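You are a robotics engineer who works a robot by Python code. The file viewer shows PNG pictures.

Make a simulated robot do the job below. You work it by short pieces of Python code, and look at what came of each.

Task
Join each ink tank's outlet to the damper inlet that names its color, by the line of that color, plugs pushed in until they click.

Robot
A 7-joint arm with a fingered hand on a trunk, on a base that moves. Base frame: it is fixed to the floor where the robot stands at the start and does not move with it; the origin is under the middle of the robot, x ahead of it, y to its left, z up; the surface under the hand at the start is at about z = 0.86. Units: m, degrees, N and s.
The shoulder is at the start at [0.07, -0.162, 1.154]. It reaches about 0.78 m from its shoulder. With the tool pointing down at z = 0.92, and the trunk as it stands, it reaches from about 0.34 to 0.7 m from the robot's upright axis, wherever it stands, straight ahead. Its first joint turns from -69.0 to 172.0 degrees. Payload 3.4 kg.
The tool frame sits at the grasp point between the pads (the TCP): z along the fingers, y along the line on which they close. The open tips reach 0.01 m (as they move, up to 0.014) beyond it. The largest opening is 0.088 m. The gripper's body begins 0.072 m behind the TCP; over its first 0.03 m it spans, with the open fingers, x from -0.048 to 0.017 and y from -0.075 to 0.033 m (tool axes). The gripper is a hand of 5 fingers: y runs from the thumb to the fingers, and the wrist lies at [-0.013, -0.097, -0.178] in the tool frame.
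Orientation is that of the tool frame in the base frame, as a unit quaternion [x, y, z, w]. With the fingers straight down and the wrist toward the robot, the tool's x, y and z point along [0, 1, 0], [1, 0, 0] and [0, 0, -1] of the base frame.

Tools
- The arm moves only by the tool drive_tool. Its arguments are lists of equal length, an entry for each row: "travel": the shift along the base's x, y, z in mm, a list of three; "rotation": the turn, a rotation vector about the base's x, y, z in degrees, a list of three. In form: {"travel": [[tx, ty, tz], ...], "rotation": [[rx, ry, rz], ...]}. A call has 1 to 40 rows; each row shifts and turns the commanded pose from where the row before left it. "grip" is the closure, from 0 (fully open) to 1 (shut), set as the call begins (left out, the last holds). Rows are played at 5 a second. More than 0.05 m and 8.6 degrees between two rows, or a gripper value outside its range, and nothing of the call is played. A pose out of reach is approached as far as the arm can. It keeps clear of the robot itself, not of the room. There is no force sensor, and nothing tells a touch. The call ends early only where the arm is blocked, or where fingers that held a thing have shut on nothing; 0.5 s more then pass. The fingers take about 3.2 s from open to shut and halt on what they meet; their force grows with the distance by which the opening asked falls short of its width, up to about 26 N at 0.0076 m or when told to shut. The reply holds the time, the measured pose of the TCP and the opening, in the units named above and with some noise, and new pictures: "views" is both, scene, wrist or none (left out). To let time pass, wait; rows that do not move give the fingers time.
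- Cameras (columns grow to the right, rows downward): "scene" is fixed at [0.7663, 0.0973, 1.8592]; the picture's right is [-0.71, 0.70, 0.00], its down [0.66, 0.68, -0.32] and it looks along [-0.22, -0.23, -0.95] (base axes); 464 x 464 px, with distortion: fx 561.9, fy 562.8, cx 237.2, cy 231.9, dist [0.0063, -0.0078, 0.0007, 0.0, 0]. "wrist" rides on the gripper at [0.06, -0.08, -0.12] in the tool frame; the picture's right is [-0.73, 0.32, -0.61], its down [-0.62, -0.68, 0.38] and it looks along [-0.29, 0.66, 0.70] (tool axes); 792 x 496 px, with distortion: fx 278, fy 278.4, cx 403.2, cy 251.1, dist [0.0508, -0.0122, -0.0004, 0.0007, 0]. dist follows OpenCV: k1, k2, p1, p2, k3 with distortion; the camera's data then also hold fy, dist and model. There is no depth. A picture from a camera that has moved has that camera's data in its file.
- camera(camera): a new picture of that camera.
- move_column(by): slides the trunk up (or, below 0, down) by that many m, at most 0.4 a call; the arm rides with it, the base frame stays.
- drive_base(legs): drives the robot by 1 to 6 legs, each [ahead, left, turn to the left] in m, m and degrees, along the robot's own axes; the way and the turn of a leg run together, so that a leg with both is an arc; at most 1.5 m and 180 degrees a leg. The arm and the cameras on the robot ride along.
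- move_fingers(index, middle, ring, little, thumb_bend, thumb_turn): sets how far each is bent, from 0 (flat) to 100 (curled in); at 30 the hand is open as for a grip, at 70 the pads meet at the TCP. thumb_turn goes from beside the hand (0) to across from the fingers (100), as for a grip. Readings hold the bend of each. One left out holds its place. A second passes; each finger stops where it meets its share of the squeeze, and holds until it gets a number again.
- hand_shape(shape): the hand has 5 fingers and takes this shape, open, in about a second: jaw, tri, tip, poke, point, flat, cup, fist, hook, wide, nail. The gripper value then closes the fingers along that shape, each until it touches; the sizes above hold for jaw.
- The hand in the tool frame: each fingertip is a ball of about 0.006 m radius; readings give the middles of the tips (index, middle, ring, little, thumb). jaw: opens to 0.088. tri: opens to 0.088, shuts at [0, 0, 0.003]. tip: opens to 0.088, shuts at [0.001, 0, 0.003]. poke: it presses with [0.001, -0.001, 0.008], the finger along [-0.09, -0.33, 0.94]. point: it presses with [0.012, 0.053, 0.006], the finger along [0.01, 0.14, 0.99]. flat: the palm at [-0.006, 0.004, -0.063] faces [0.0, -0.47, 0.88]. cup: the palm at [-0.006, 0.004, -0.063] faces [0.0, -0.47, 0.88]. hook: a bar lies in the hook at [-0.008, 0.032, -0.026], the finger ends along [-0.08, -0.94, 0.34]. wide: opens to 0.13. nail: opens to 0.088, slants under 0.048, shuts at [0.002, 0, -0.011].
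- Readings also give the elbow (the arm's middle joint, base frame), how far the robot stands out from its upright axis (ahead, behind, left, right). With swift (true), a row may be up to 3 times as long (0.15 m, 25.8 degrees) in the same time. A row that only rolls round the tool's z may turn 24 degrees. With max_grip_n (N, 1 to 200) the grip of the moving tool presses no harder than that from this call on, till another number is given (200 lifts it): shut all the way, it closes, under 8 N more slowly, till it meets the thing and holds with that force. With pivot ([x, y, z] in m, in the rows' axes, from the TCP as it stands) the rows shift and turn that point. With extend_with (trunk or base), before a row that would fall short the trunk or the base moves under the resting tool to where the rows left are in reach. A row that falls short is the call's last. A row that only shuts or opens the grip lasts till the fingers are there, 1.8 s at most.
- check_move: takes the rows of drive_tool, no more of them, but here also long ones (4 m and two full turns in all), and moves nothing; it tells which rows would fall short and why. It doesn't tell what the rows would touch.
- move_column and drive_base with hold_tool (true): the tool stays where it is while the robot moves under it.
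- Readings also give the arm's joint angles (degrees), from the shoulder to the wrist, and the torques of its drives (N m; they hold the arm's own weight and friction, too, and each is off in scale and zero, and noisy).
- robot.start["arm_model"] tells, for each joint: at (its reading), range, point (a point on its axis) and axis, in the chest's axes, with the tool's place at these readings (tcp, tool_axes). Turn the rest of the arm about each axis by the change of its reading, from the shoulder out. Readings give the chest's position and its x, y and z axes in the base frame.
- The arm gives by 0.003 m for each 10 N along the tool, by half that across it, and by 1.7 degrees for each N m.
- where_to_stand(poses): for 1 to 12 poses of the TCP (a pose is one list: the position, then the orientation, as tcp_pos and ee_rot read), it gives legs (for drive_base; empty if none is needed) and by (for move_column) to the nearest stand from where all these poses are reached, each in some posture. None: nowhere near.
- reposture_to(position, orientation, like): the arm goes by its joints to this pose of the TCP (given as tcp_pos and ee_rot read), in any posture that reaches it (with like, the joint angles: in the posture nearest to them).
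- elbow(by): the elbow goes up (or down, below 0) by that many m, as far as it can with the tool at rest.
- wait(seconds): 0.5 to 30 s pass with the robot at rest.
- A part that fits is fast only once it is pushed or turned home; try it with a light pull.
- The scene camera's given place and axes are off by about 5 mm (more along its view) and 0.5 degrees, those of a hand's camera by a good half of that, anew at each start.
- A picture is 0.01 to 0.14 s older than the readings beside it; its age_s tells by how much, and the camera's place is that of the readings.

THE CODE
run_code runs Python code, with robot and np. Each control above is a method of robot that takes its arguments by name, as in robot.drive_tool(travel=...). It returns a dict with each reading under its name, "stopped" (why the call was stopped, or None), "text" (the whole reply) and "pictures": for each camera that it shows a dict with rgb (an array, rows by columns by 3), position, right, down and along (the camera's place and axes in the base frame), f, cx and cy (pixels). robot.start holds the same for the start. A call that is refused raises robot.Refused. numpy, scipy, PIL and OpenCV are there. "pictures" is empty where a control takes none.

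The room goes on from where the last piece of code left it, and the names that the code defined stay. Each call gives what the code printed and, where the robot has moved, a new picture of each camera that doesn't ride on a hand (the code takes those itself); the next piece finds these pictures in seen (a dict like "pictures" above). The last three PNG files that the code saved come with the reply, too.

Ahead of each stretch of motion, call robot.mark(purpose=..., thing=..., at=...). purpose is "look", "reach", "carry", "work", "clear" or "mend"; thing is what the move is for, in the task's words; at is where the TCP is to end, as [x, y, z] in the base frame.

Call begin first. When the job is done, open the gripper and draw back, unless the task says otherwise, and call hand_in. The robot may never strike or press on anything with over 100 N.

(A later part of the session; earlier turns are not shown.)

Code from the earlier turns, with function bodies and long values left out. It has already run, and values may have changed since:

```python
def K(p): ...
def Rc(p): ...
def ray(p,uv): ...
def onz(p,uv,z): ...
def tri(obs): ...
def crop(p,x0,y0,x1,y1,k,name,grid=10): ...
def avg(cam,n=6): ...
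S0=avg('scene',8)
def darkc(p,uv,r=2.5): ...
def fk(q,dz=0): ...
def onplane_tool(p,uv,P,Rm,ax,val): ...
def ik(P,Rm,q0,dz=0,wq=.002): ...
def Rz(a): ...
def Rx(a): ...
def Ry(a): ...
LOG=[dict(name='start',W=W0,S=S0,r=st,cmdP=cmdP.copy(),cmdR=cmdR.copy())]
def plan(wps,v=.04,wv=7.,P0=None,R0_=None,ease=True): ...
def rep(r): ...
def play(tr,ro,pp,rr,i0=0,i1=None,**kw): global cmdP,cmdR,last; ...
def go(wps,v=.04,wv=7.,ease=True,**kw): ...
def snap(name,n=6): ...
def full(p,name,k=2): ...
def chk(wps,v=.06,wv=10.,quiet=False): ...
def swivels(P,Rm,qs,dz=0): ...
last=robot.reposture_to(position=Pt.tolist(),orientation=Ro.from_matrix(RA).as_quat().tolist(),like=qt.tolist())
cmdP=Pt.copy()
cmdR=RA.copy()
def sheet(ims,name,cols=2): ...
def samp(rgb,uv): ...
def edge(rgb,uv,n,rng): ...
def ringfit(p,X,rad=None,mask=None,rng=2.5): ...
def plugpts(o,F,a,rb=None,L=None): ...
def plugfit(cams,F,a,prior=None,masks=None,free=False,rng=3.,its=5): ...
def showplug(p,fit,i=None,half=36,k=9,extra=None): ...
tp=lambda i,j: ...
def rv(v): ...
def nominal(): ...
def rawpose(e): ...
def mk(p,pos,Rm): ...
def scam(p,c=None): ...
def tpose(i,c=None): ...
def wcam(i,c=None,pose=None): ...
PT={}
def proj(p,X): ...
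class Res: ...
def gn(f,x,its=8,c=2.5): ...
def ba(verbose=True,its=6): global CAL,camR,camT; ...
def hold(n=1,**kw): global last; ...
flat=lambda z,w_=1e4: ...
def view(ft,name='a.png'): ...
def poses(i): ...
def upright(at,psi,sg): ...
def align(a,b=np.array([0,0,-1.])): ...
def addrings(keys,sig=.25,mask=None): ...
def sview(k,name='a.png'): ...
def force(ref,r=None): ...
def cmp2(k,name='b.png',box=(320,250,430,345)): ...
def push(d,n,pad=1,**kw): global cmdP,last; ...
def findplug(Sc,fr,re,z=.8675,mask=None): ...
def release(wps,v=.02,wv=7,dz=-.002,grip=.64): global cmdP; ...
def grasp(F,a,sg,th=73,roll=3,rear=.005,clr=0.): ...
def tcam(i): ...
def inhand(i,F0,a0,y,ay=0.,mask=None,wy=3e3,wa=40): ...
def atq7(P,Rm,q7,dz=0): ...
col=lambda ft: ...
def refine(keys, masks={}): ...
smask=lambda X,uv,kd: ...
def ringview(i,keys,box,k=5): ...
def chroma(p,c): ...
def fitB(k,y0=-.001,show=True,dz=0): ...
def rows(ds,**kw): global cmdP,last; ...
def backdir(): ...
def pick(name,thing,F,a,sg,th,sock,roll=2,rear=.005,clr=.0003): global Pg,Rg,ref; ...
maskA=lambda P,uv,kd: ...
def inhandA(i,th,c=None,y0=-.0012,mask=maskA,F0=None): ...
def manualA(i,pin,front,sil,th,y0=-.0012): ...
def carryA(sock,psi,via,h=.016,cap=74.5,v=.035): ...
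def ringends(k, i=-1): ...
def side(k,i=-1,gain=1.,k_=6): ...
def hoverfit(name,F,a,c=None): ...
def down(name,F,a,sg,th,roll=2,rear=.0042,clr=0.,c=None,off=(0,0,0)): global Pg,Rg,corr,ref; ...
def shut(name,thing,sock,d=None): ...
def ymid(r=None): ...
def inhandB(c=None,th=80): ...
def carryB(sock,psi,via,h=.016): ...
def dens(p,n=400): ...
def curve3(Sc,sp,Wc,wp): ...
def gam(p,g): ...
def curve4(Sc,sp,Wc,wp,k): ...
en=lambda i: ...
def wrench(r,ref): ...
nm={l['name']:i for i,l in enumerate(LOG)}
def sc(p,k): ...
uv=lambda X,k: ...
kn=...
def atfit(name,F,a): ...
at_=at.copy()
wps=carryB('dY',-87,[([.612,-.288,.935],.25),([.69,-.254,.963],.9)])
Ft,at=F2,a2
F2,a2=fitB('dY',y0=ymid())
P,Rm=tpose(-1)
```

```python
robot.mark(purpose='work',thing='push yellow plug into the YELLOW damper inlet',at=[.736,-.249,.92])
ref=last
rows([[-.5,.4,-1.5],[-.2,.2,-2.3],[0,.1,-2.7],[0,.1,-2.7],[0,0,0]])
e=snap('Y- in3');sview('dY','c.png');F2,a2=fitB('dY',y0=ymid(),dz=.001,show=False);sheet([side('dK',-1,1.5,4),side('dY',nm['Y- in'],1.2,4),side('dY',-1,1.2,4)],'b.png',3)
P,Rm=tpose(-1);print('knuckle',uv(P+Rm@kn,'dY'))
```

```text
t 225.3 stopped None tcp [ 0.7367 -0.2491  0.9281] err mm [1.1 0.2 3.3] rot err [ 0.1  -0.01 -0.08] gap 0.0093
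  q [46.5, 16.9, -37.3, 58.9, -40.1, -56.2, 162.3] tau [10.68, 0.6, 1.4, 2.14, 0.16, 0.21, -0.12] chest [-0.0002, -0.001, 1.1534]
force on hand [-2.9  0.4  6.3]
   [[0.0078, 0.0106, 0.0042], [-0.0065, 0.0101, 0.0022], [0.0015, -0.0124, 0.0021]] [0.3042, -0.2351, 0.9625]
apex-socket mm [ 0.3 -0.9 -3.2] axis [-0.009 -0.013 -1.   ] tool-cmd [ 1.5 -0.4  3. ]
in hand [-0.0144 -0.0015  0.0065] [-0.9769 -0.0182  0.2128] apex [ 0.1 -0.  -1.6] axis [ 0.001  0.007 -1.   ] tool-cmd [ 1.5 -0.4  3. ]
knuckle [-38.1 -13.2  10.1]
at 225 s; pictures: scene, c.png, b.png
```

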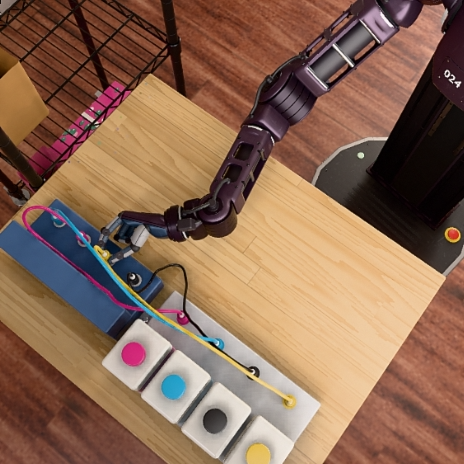

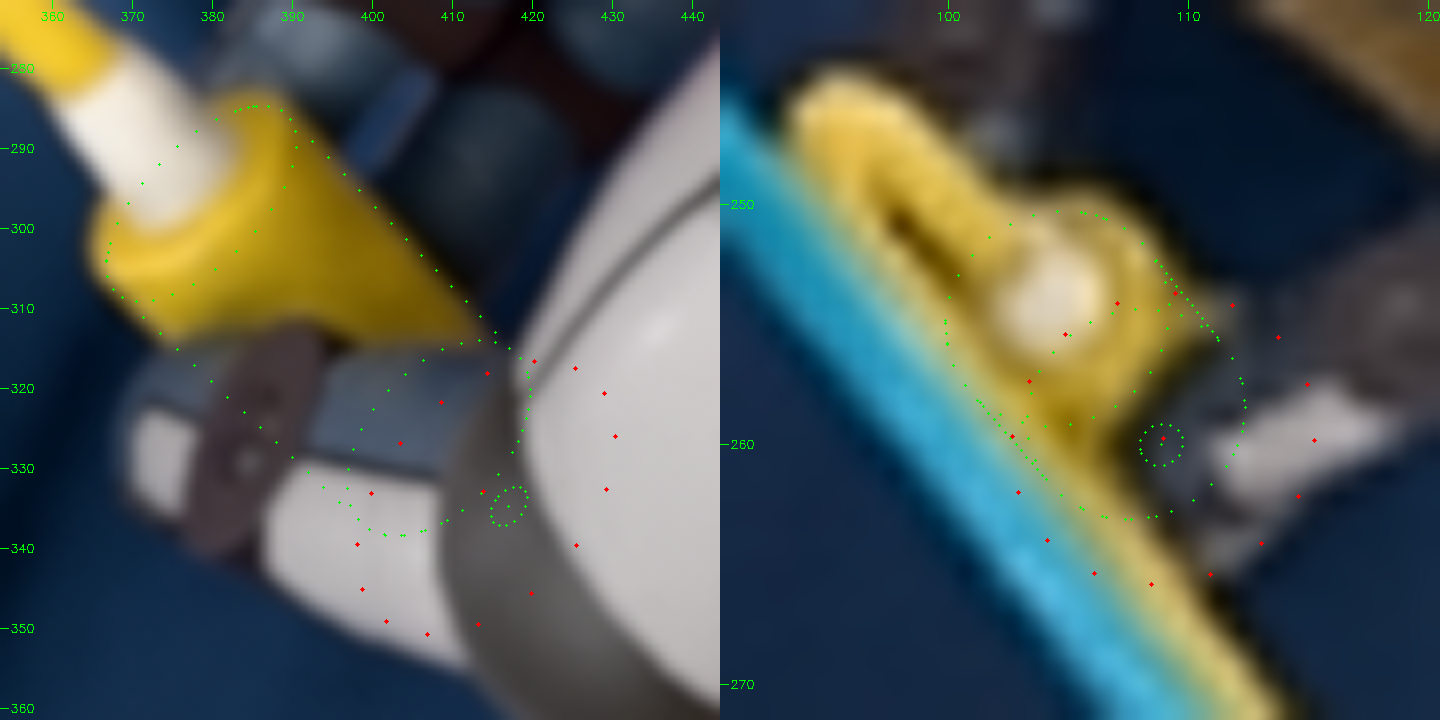

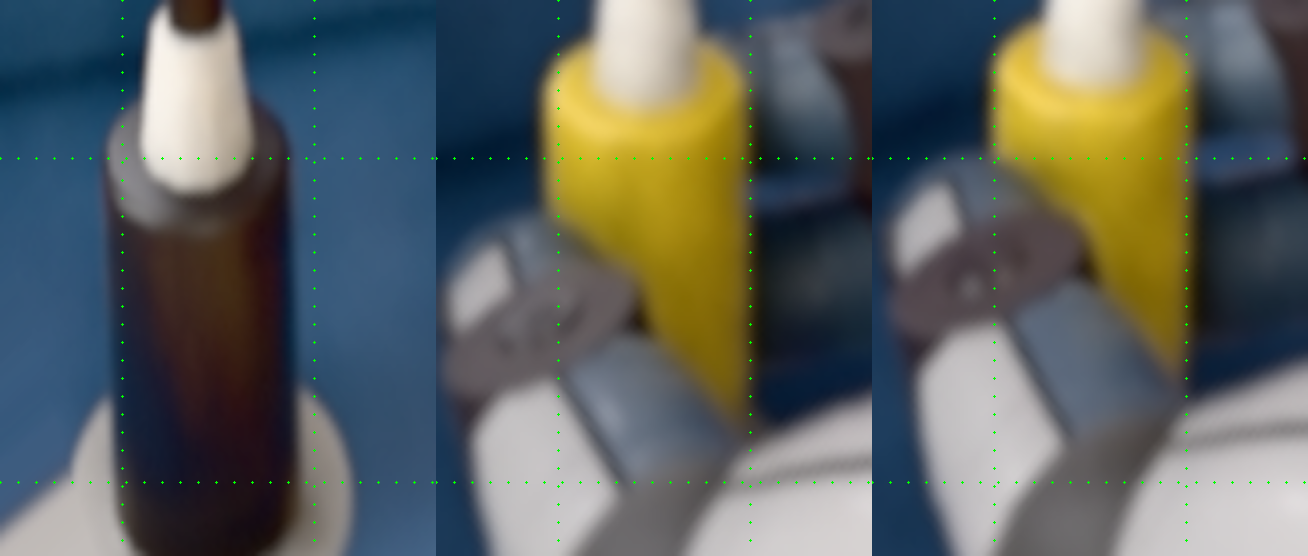

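```python
rows([[.1,.6,-2.2],[.1,.5,-2.2]]+[[.25,.35,-2.2]]*3+[[0,0,0]],max_grip_n=22)
e=snap('Y- p2');sview('dY','c.png');F2,a2=fitB('dY',y0=ymid(),dz=.004,show=False);sheet([side('dK',-1,1.5,4),side('dY',-2,1.2,4),side('dY',-1,1.2,4),side('dM',-1,1.2,4)],'b.png',4);print(cmdP)
P,Rm=tpose(-1);print([((P+Rm@np.array(t)-PT['dY'])*1000).round(1) for t in last['fingertips']],'knuckle',uv(P+Rm@kn,'dY'))
```

```text
t 227.0 stopped None tcp [ 0.737  -0.2484  0.9212] err mm [ 0.5 -1.2  7.4] rot err [-0.29 -0.52 -0.12] gap 0.0083
  q [45.4, 14.7, -33.8, 56.2, -44.7, -53.6, 163.1] tau [4.29, -1.93, -0.03, -0.81, 1.95, 0.33, -0.27] chest [-0.001, -0.0022, 1.154]
force on hand [-4.5 -1.7 17. ]
   [[0.0086, 0.0101, 0.0036], [-0.011, 0.01, 0.0031], [0.0007, -0.0114, 0.0021]] [0.3015, -0.225, 0.9581]
apex-socket mm [ -0.1   0.2 -10.5] axis [-0.001 -0.019 -1.   ] tool-cmd [-0.  -1.3  6.6]
in hand [-0.0133 -0.001   0.0062] [-0.9797 -0.0147  0.1998] apex [-0.4  0.5 -7.9] axis [-0.004 -0.002 -1.   ] tool-cmd [-0.  -1.3  6.6]
[ 0.7365 -0.2472  0.9138]
[array([  2.1, -10.1,  23.3]), array([ -2.4, -10.5,   4.2]), array([-61.3,   0.2,   5.4]), array([-68.1,   1. ,  -3.2]), array([-2. , 11.1, 15.5])] knuckle [-38.5 -12.    2.6]
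at 227 s; pictures: scene, c.png, b.png
```

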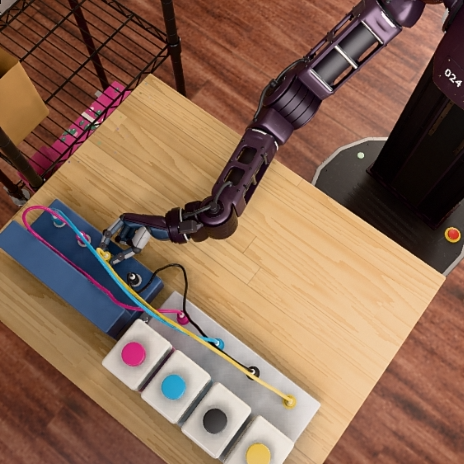

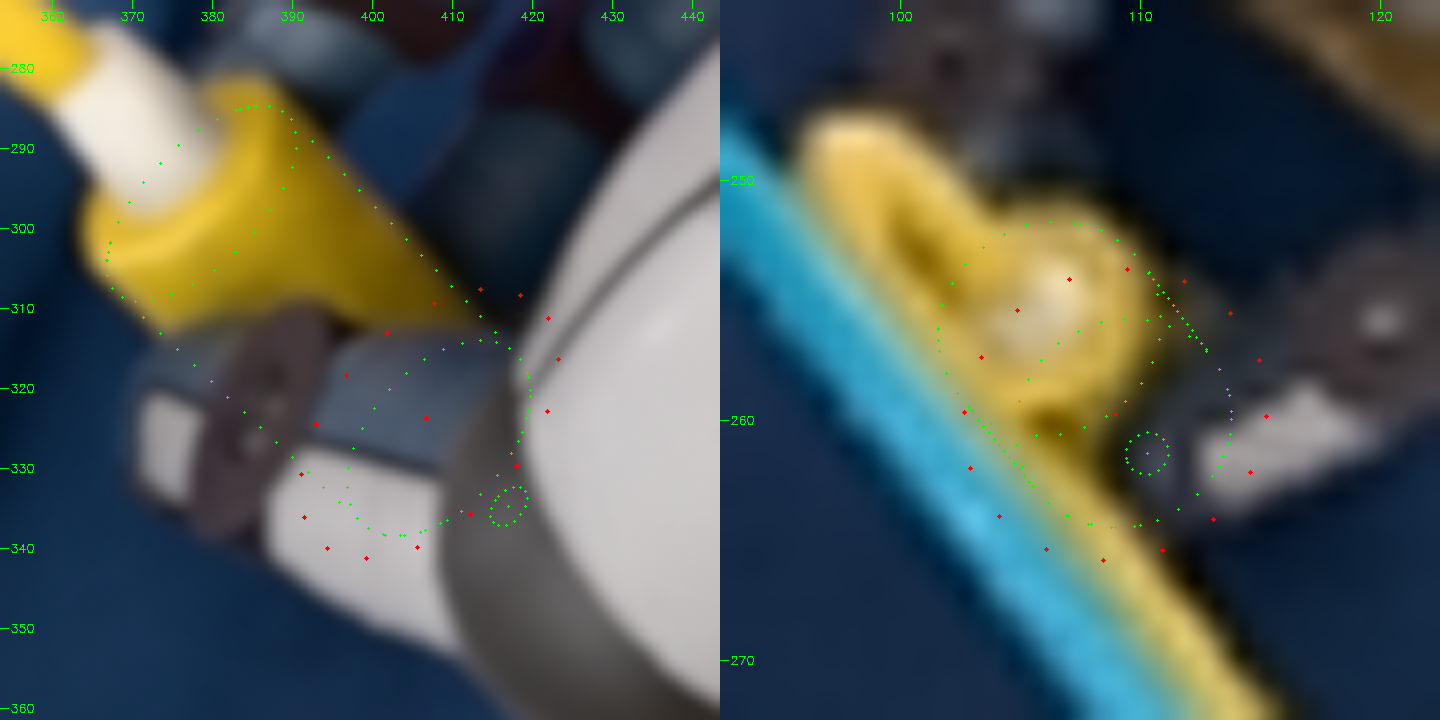

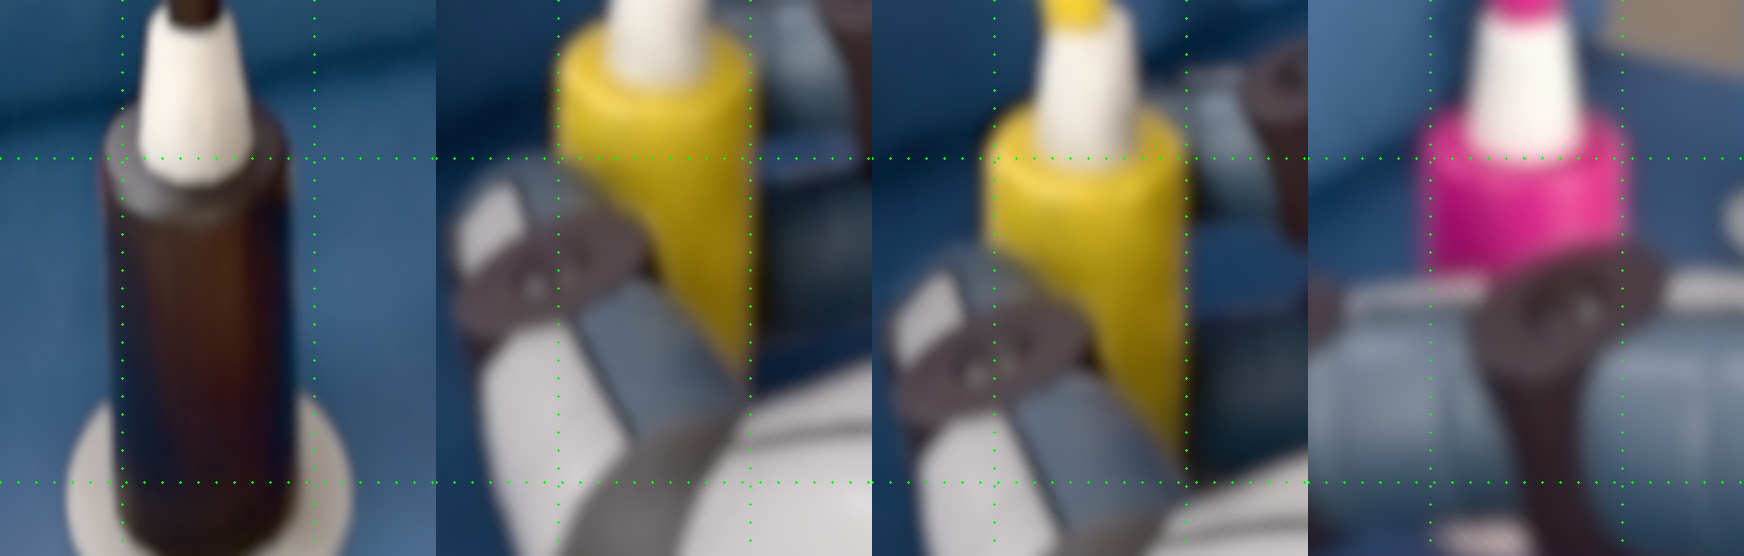

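```python
rows([[.1,.1,-1.6],[0,0,0]])
e=snap('Y- p3')
robot.mark(purpose='work',thing='light pull on the yellow plug in the YELLOW inlet',at=[.736,-.249,.925])
rows([[-.15,-.3,3.0]]*5+[[0,0,0]],max_grip_n=17)
e=snap('Y- pull2');sview('dY','c.png');F2,a2=fitB('dY',y0=ymid(),dz=0,show=False);sheet([side('dY',-2,1.2,4),side('dM',-2,1.2,4),side('dY',-1,1.2,4),side('dM',-1,1.2,4)],'b.png',4);print(cmdP)
P,Rm=tpose(-1);print([((P+Rm@np.array(t)-PT['dY'])*1000).round(1) for t in last['fingertips']])
```

```text
t 227.7 stopped None tcp [ 0.7372 -0.2484  0.9215] err mm [ 0.6 -1.3  9.3] rot err [-0.52 -0.69 -0.01] gap 0.0084
  q [45.6, 14.6, -33.9, 55.8, -45.0, -53.4, 163.3] tau [2.87, -2.09, 0.06, -0.7, 2.38, 0.26, -0.3] chest [-0.0015, -0.0014, 1.1536]
force on hand [-4.1 -1.8 18.8]
   [[0.0086, 0.0101, 0.0036], [-0.0116, 0.0102, 0.0019], [0.0007, -0.0114, 0.0021]] [0.3011, -0.2236, 0.9589]
t 229.2 stopped None tcp [ 0.7373 -0.2484  0.9253] err mm [ 1.4  0.2 -1.9] rot err [0.28 0.23 0.06] gap 0.008
  q [45.1, 15.2, -32.9, 59.2, -42.2, -54.8, 159.7] tau [18.42, 3.48, 2.92, 5.43, -2.15, 0.07, 0.1] chest [0.0024, -0.0012, 1.1528]
force on hand [ 1.8  2.2 -7. ]
   [[0.0068, 0.009, 0.0035], [-0.0068, 0.0093, 0.0024], [-0.0046, -0.0133, 0.0017]] [0.2994, -0.2277, 0.9546]
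apex-socket mm [ 0.5 -0.  -5.2] axis [-0.015 -0.009 -1.   ] tool-cmd [ 1.6 -0.3 -1.4]
in hand [-0.0186 -0.0014  0.0061] [-0.984   0.0511  0.1708] apex [-1.2  0.  -7.6] axis [-0.044 -0.06  -0.997] tool-cmd [ 1.6 -0.3 -1.4]
[ 0.7359 -0.2486  0.9272]
[array([ 2.7, -9.5, 26.8]), array([ -1.3, -10.1,  13.7]), array([-60.5,  -0.3,  11.6]), array([-67.4,   0.5,   3.1]), array([-2.7, 12.4, 15.9])]
at 229 s; pictures: scene, c.png, b.png
```

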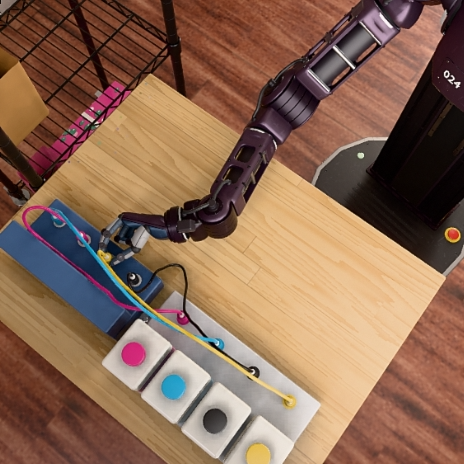

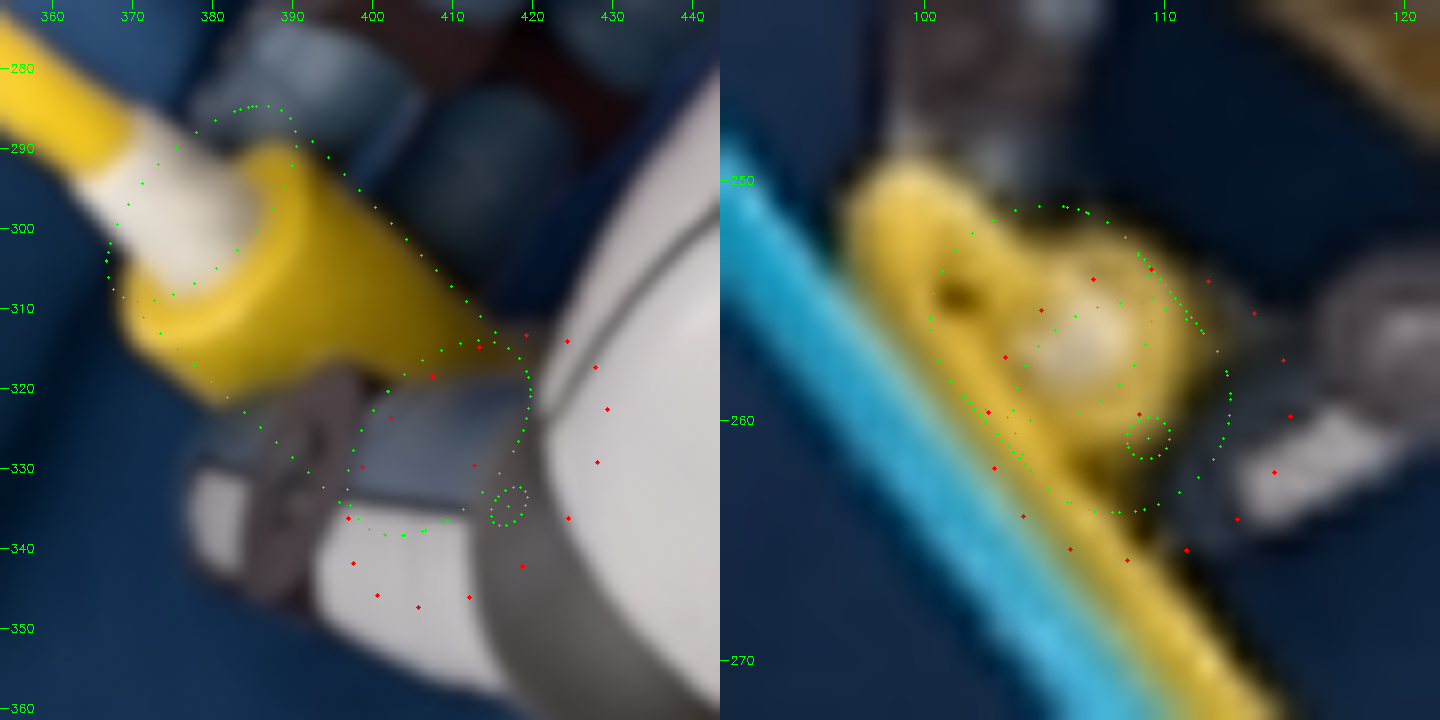

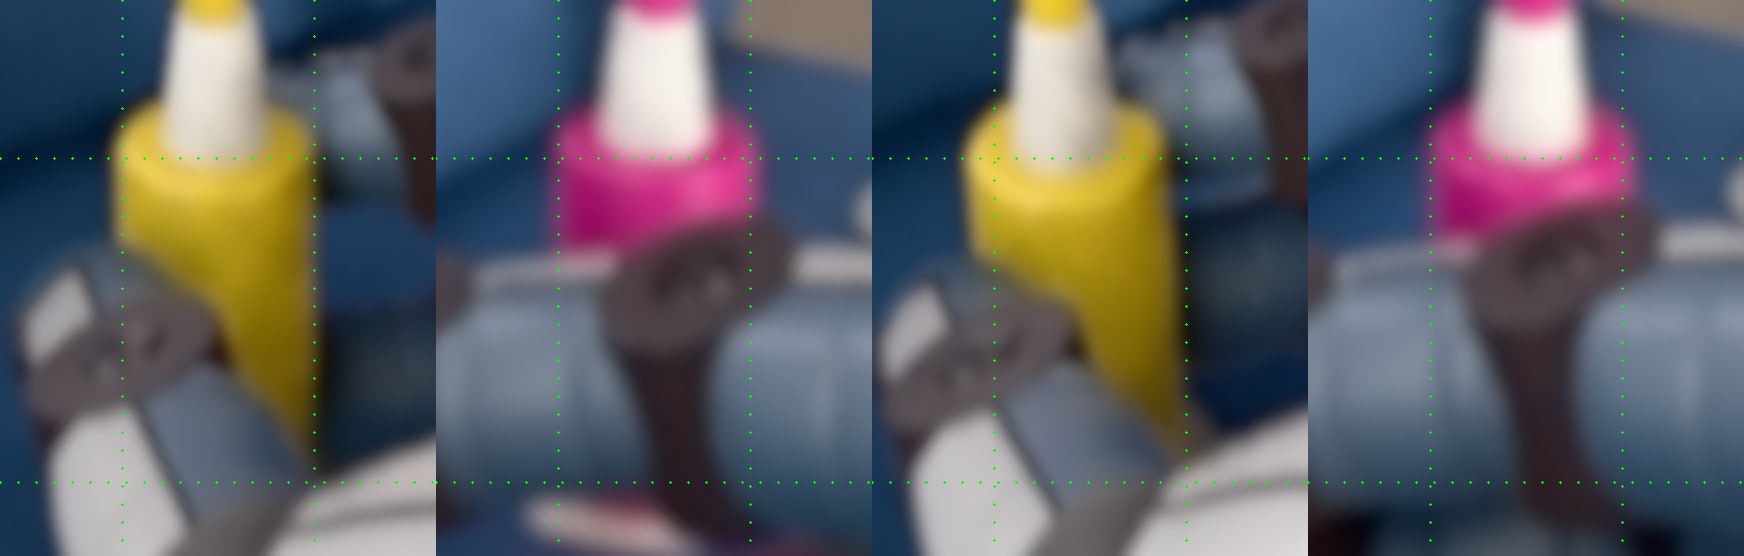

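```python
back=backdir();Pf=cmdP+back*.15+[0,0,.075]
robot.mark(purpose='clear',thing='yellow plug in the YELLOW inlet',at=Pf.tolist())
w=[(cmdP+back*.02+[0,-.001,.002],cmdR),(cmdP+back*.055+[0,0,.02],cmdR),(Pf,cmdR)]
r=chk(w)
if 'every row is in reach' in r['text']:
    release(w,dz=-.004,v=.025);print(last['elbow'])
    e=snap('end');full(e['W'],'a.png');full(e['S'],'c.png');sheet([side(k,-1,1.3,4) for k in('dK','dY','dM','dC')],'b.png',4)
```

```text
3 every row is in reach
t 232.1 stopped None tcp [ 0.5856 -0.2568  1.0023] err mm [-0.5 -0.8  0.1] rot err [0.21 0.16 0.15] gap 0.0316
  q [19.7, 15.1, -11.3, 115.1, -36.1, -71.6, 124.1] tau [9.33, 1.18, 1.26, 3.32, -0.79, 0.75, 0.06] chest [0.001, -0.0015, 1.153]
[0.1964, -0.2378, 0.8816]
at 232 s; pictures: scene, a.png, c.png, b.png
```

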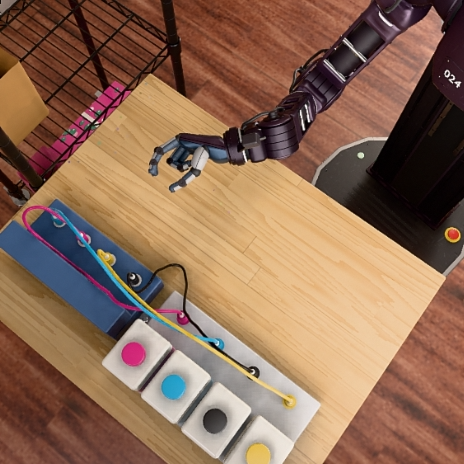

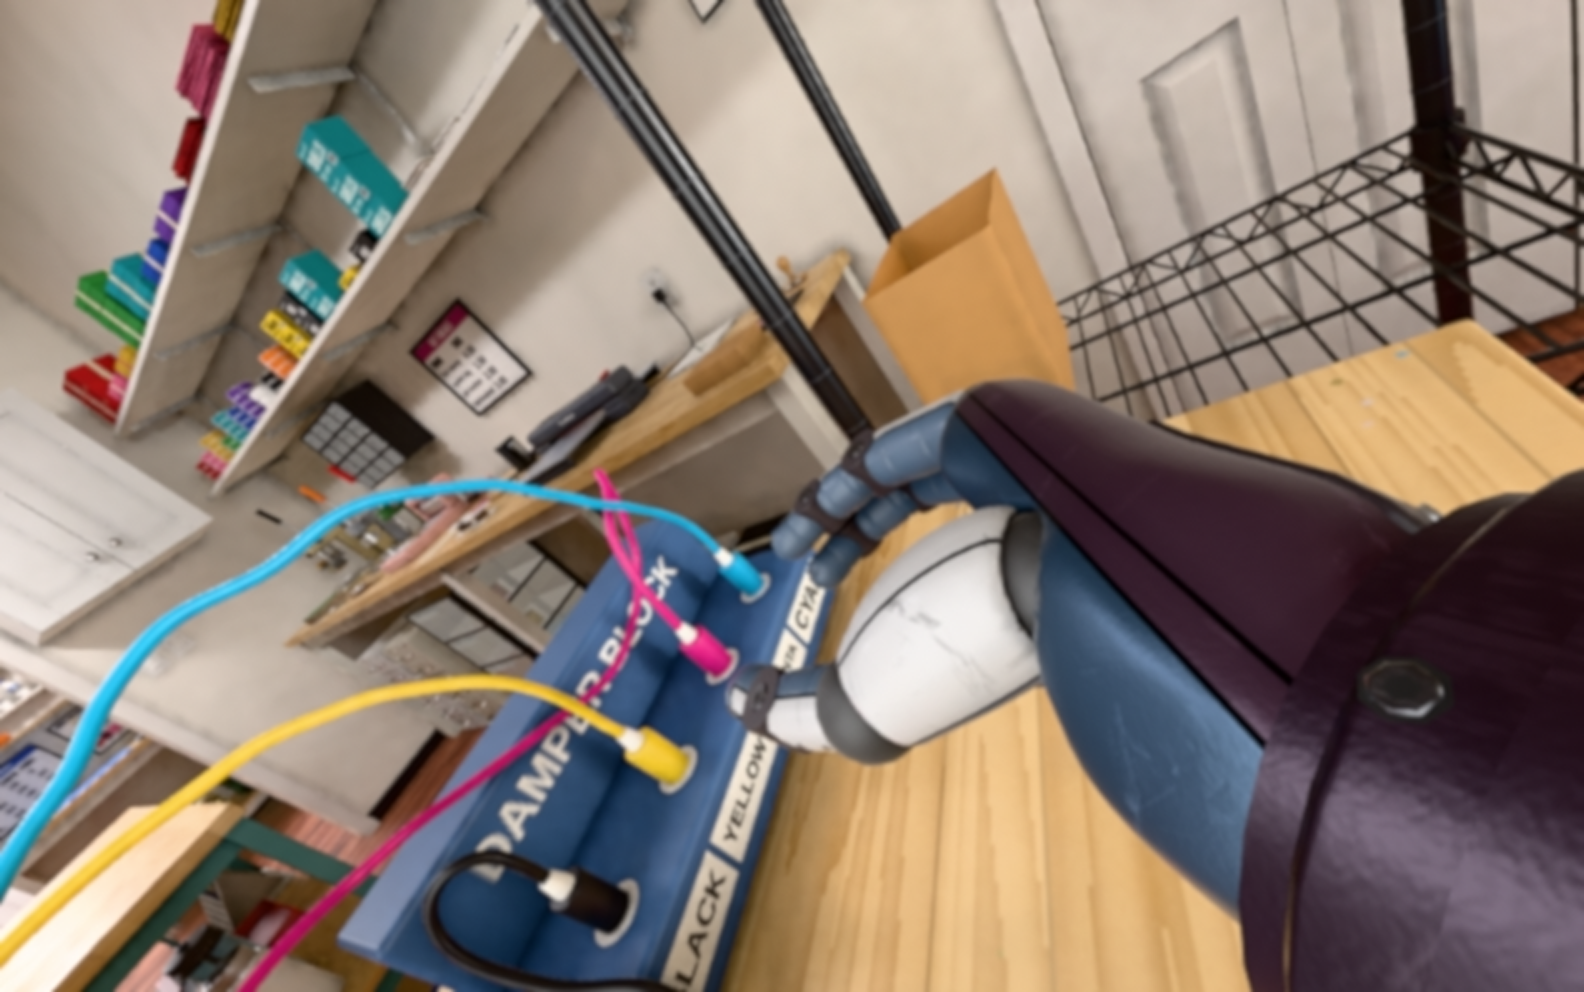

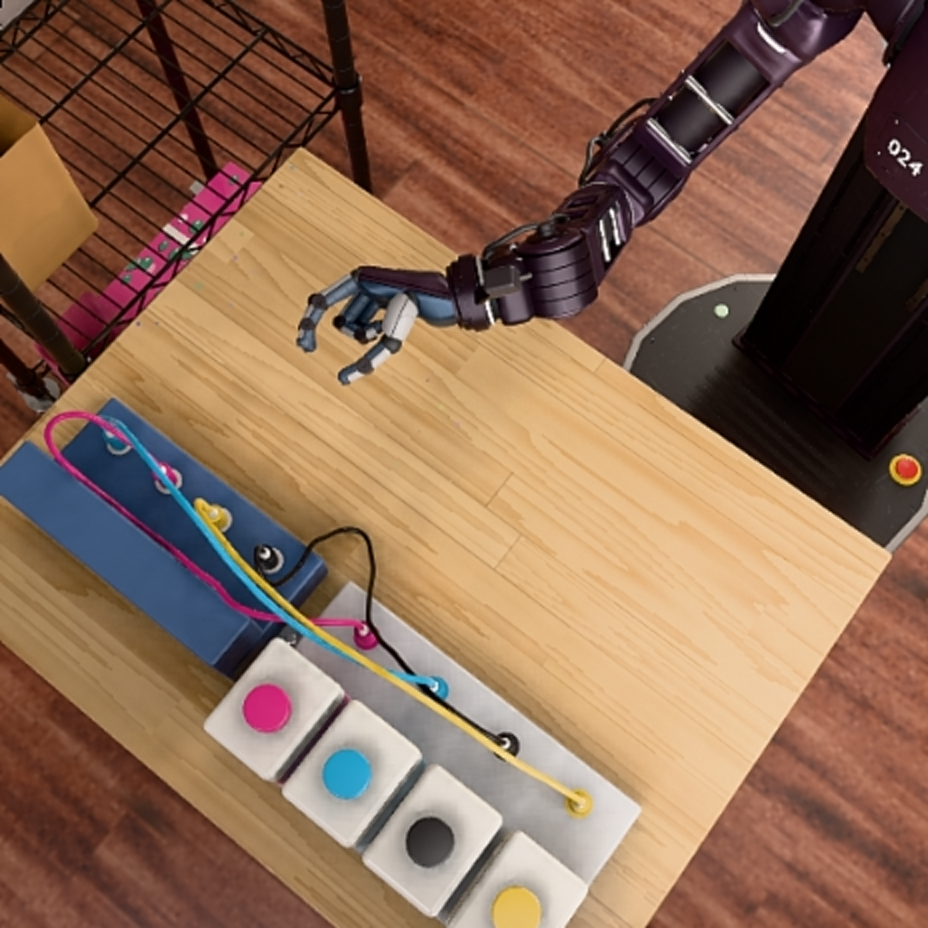

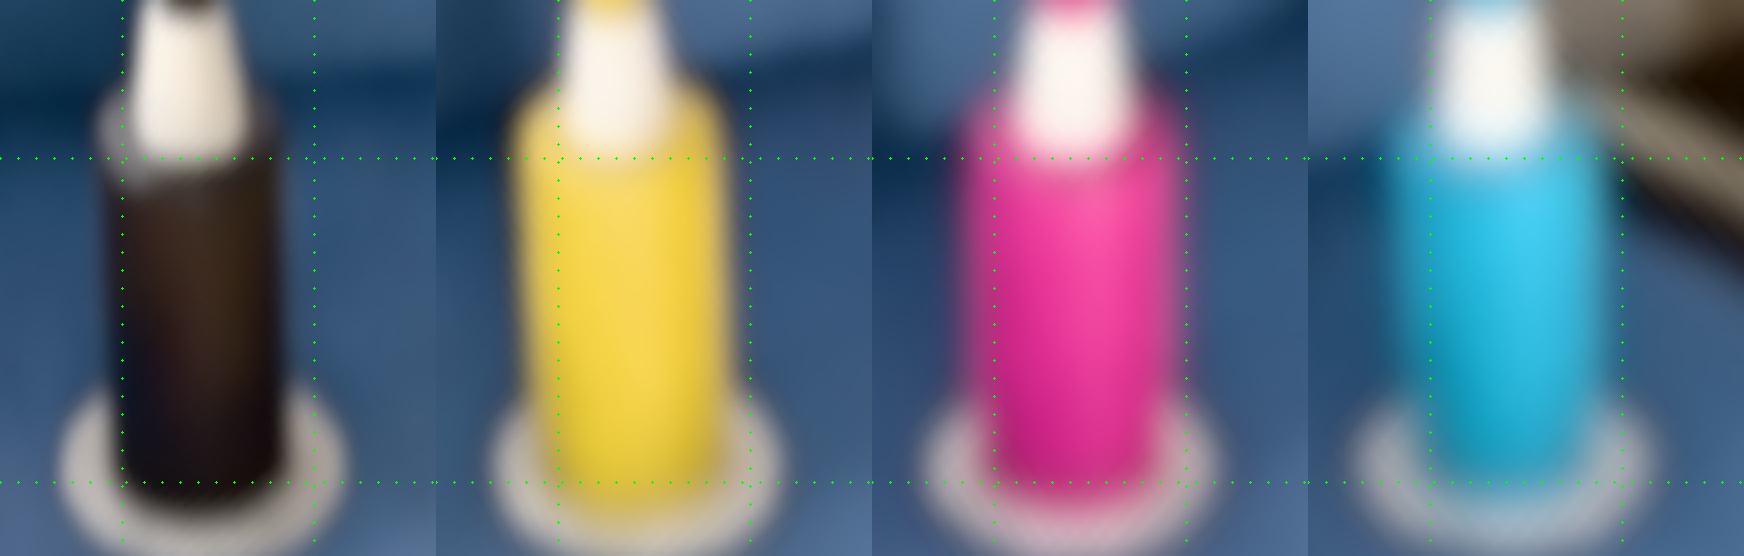

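```python
nm={l['name']:i for i,l in enumerate(LOG)}
e=snap('end2')
sheet([crop(LOG[i]['S'],165,300,310,415,5,None,20) for i in(nm['Y- hover'],-1)],'a.png')
sheet([crop(p,0,0,464,464,1,None,0) for p in(S0,e['S'])],'b.png')
```

```text
at 232 s; pictures: a.png, b.png
```

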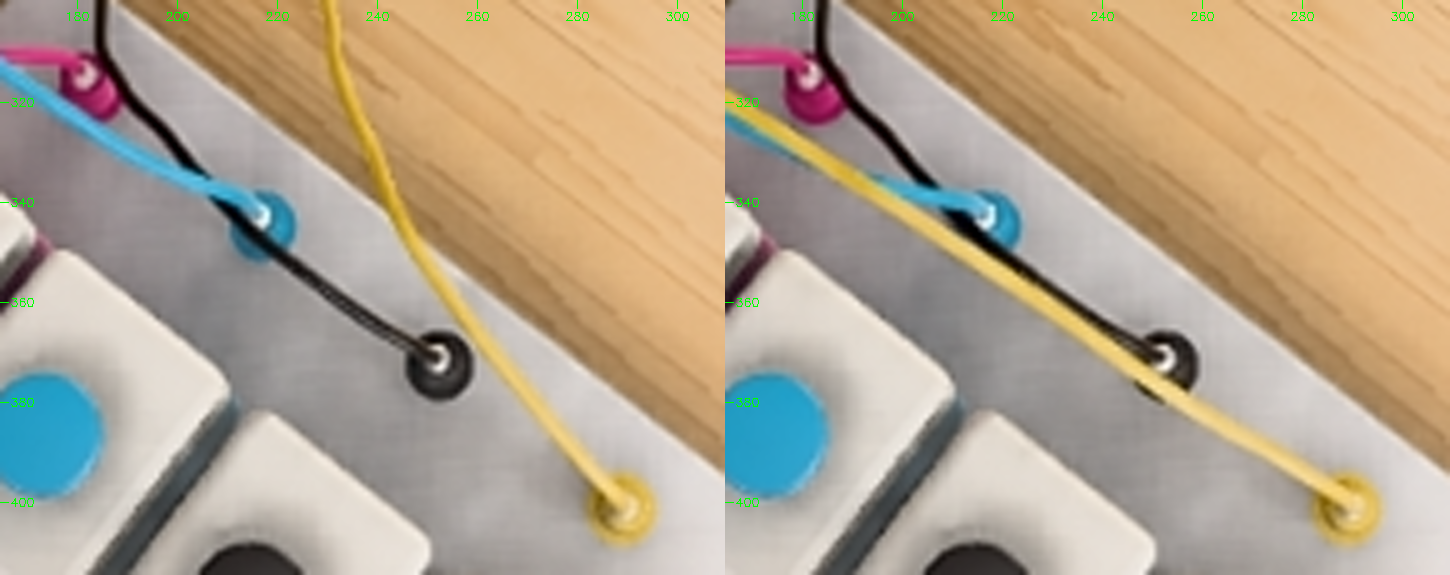

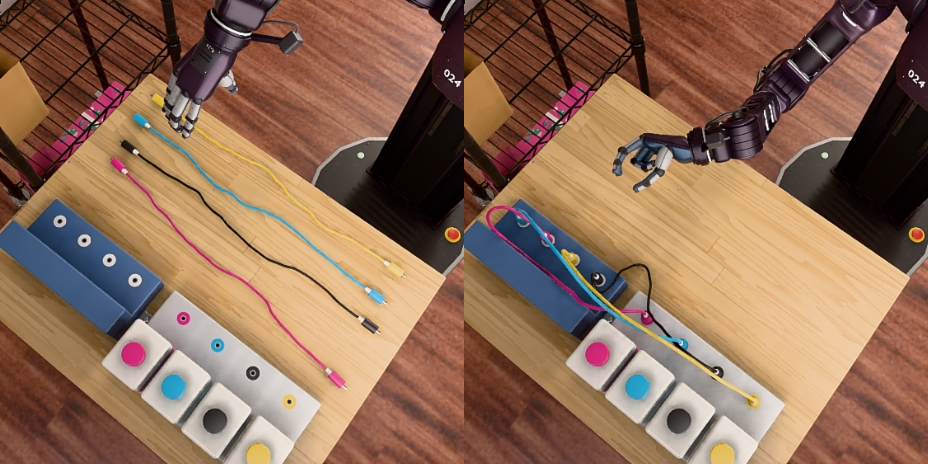

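```python
robot.mark(purpose='clear',thing='hand open, clear of the ink lines',at=cmdP.tolist())
hold(1,grip=0.);e=snap('end3');full(e['W'],'a.png')
```

```text
t 233.4 stopped None tcp [ 0.5858 -0.2565  1.0023] err mm [-0.3 -0.5  0.1] rot err [0.21 0.16 0.15] gap 0.0809
  q [19.7, 15.1, -11.3, 115.0, -36.2, -71.6, 124.2] tau [8.75, 1.84, 1.53, 3.73, -0.65, 0.68, 0.01] chest [0.001, -0.0014, 1.153]
   [[0.0077, 0.0501, 0.0016], [-0.0076, 0.0497, 0.0029], [-0.0208, -0.006, -0.0455], [-0.0303, -0.0071, -0.0521], [-0.0009, -0.0498, 0.0015]] [30.0, 30.0, 95.0, 96.0, 36.0, 97.0]
at 237 s; pictures: scene, a.png
```

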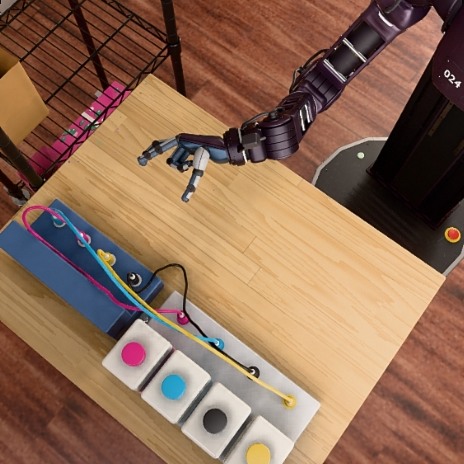

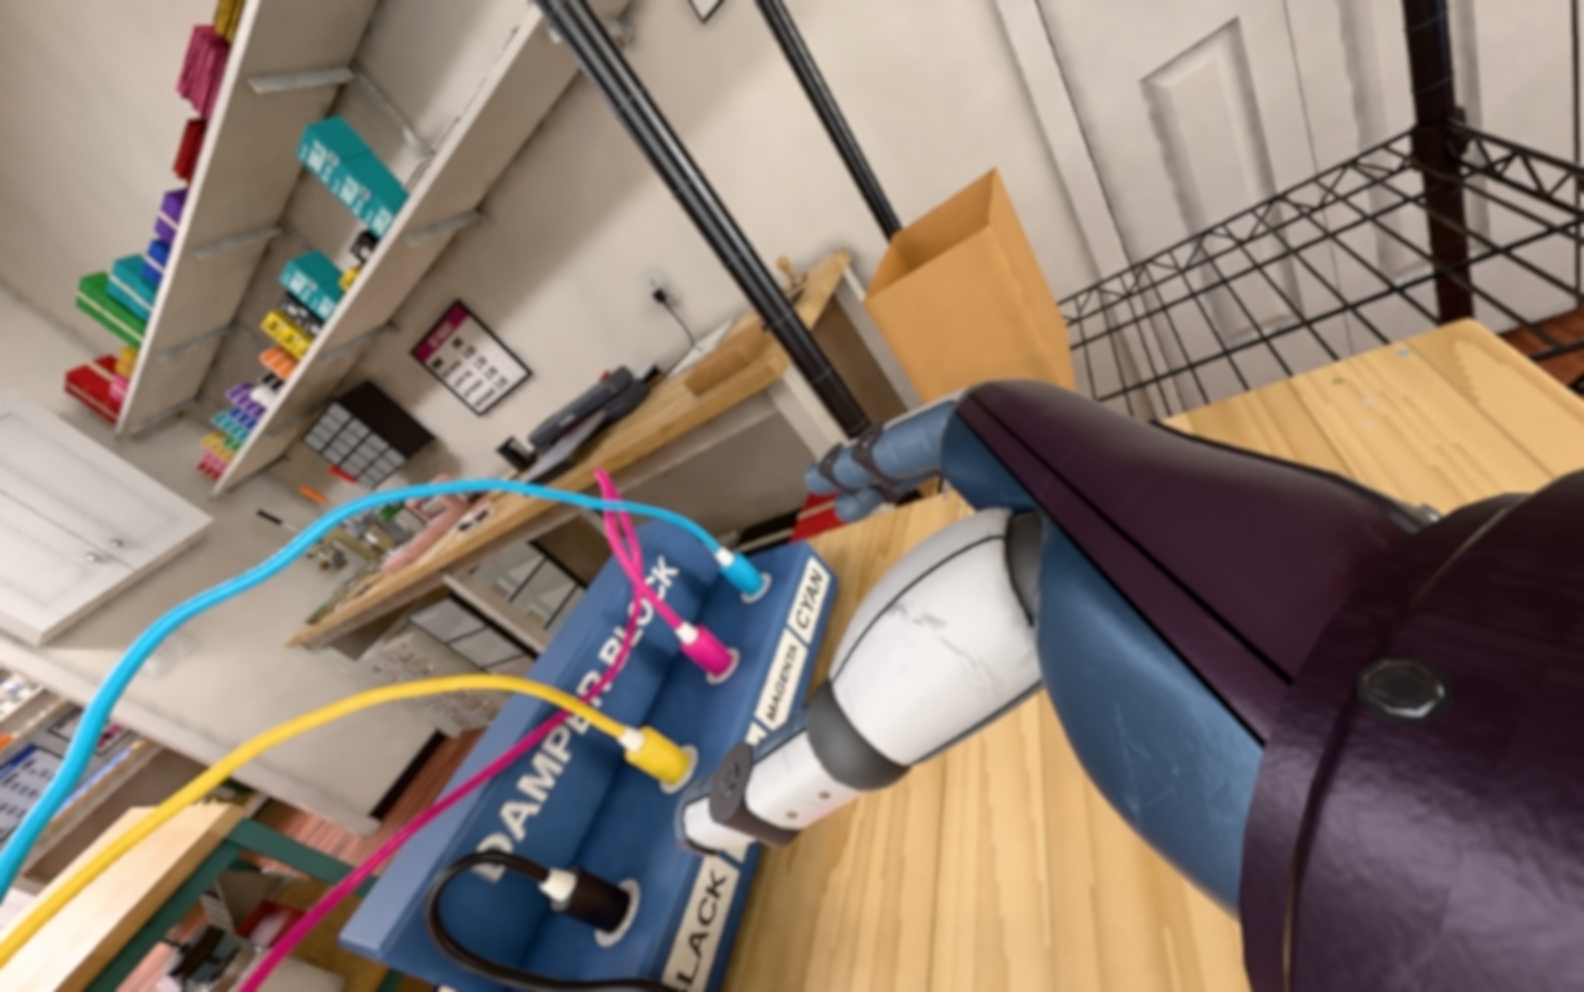

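Request:
hand_in()

```text
Handed in.
```

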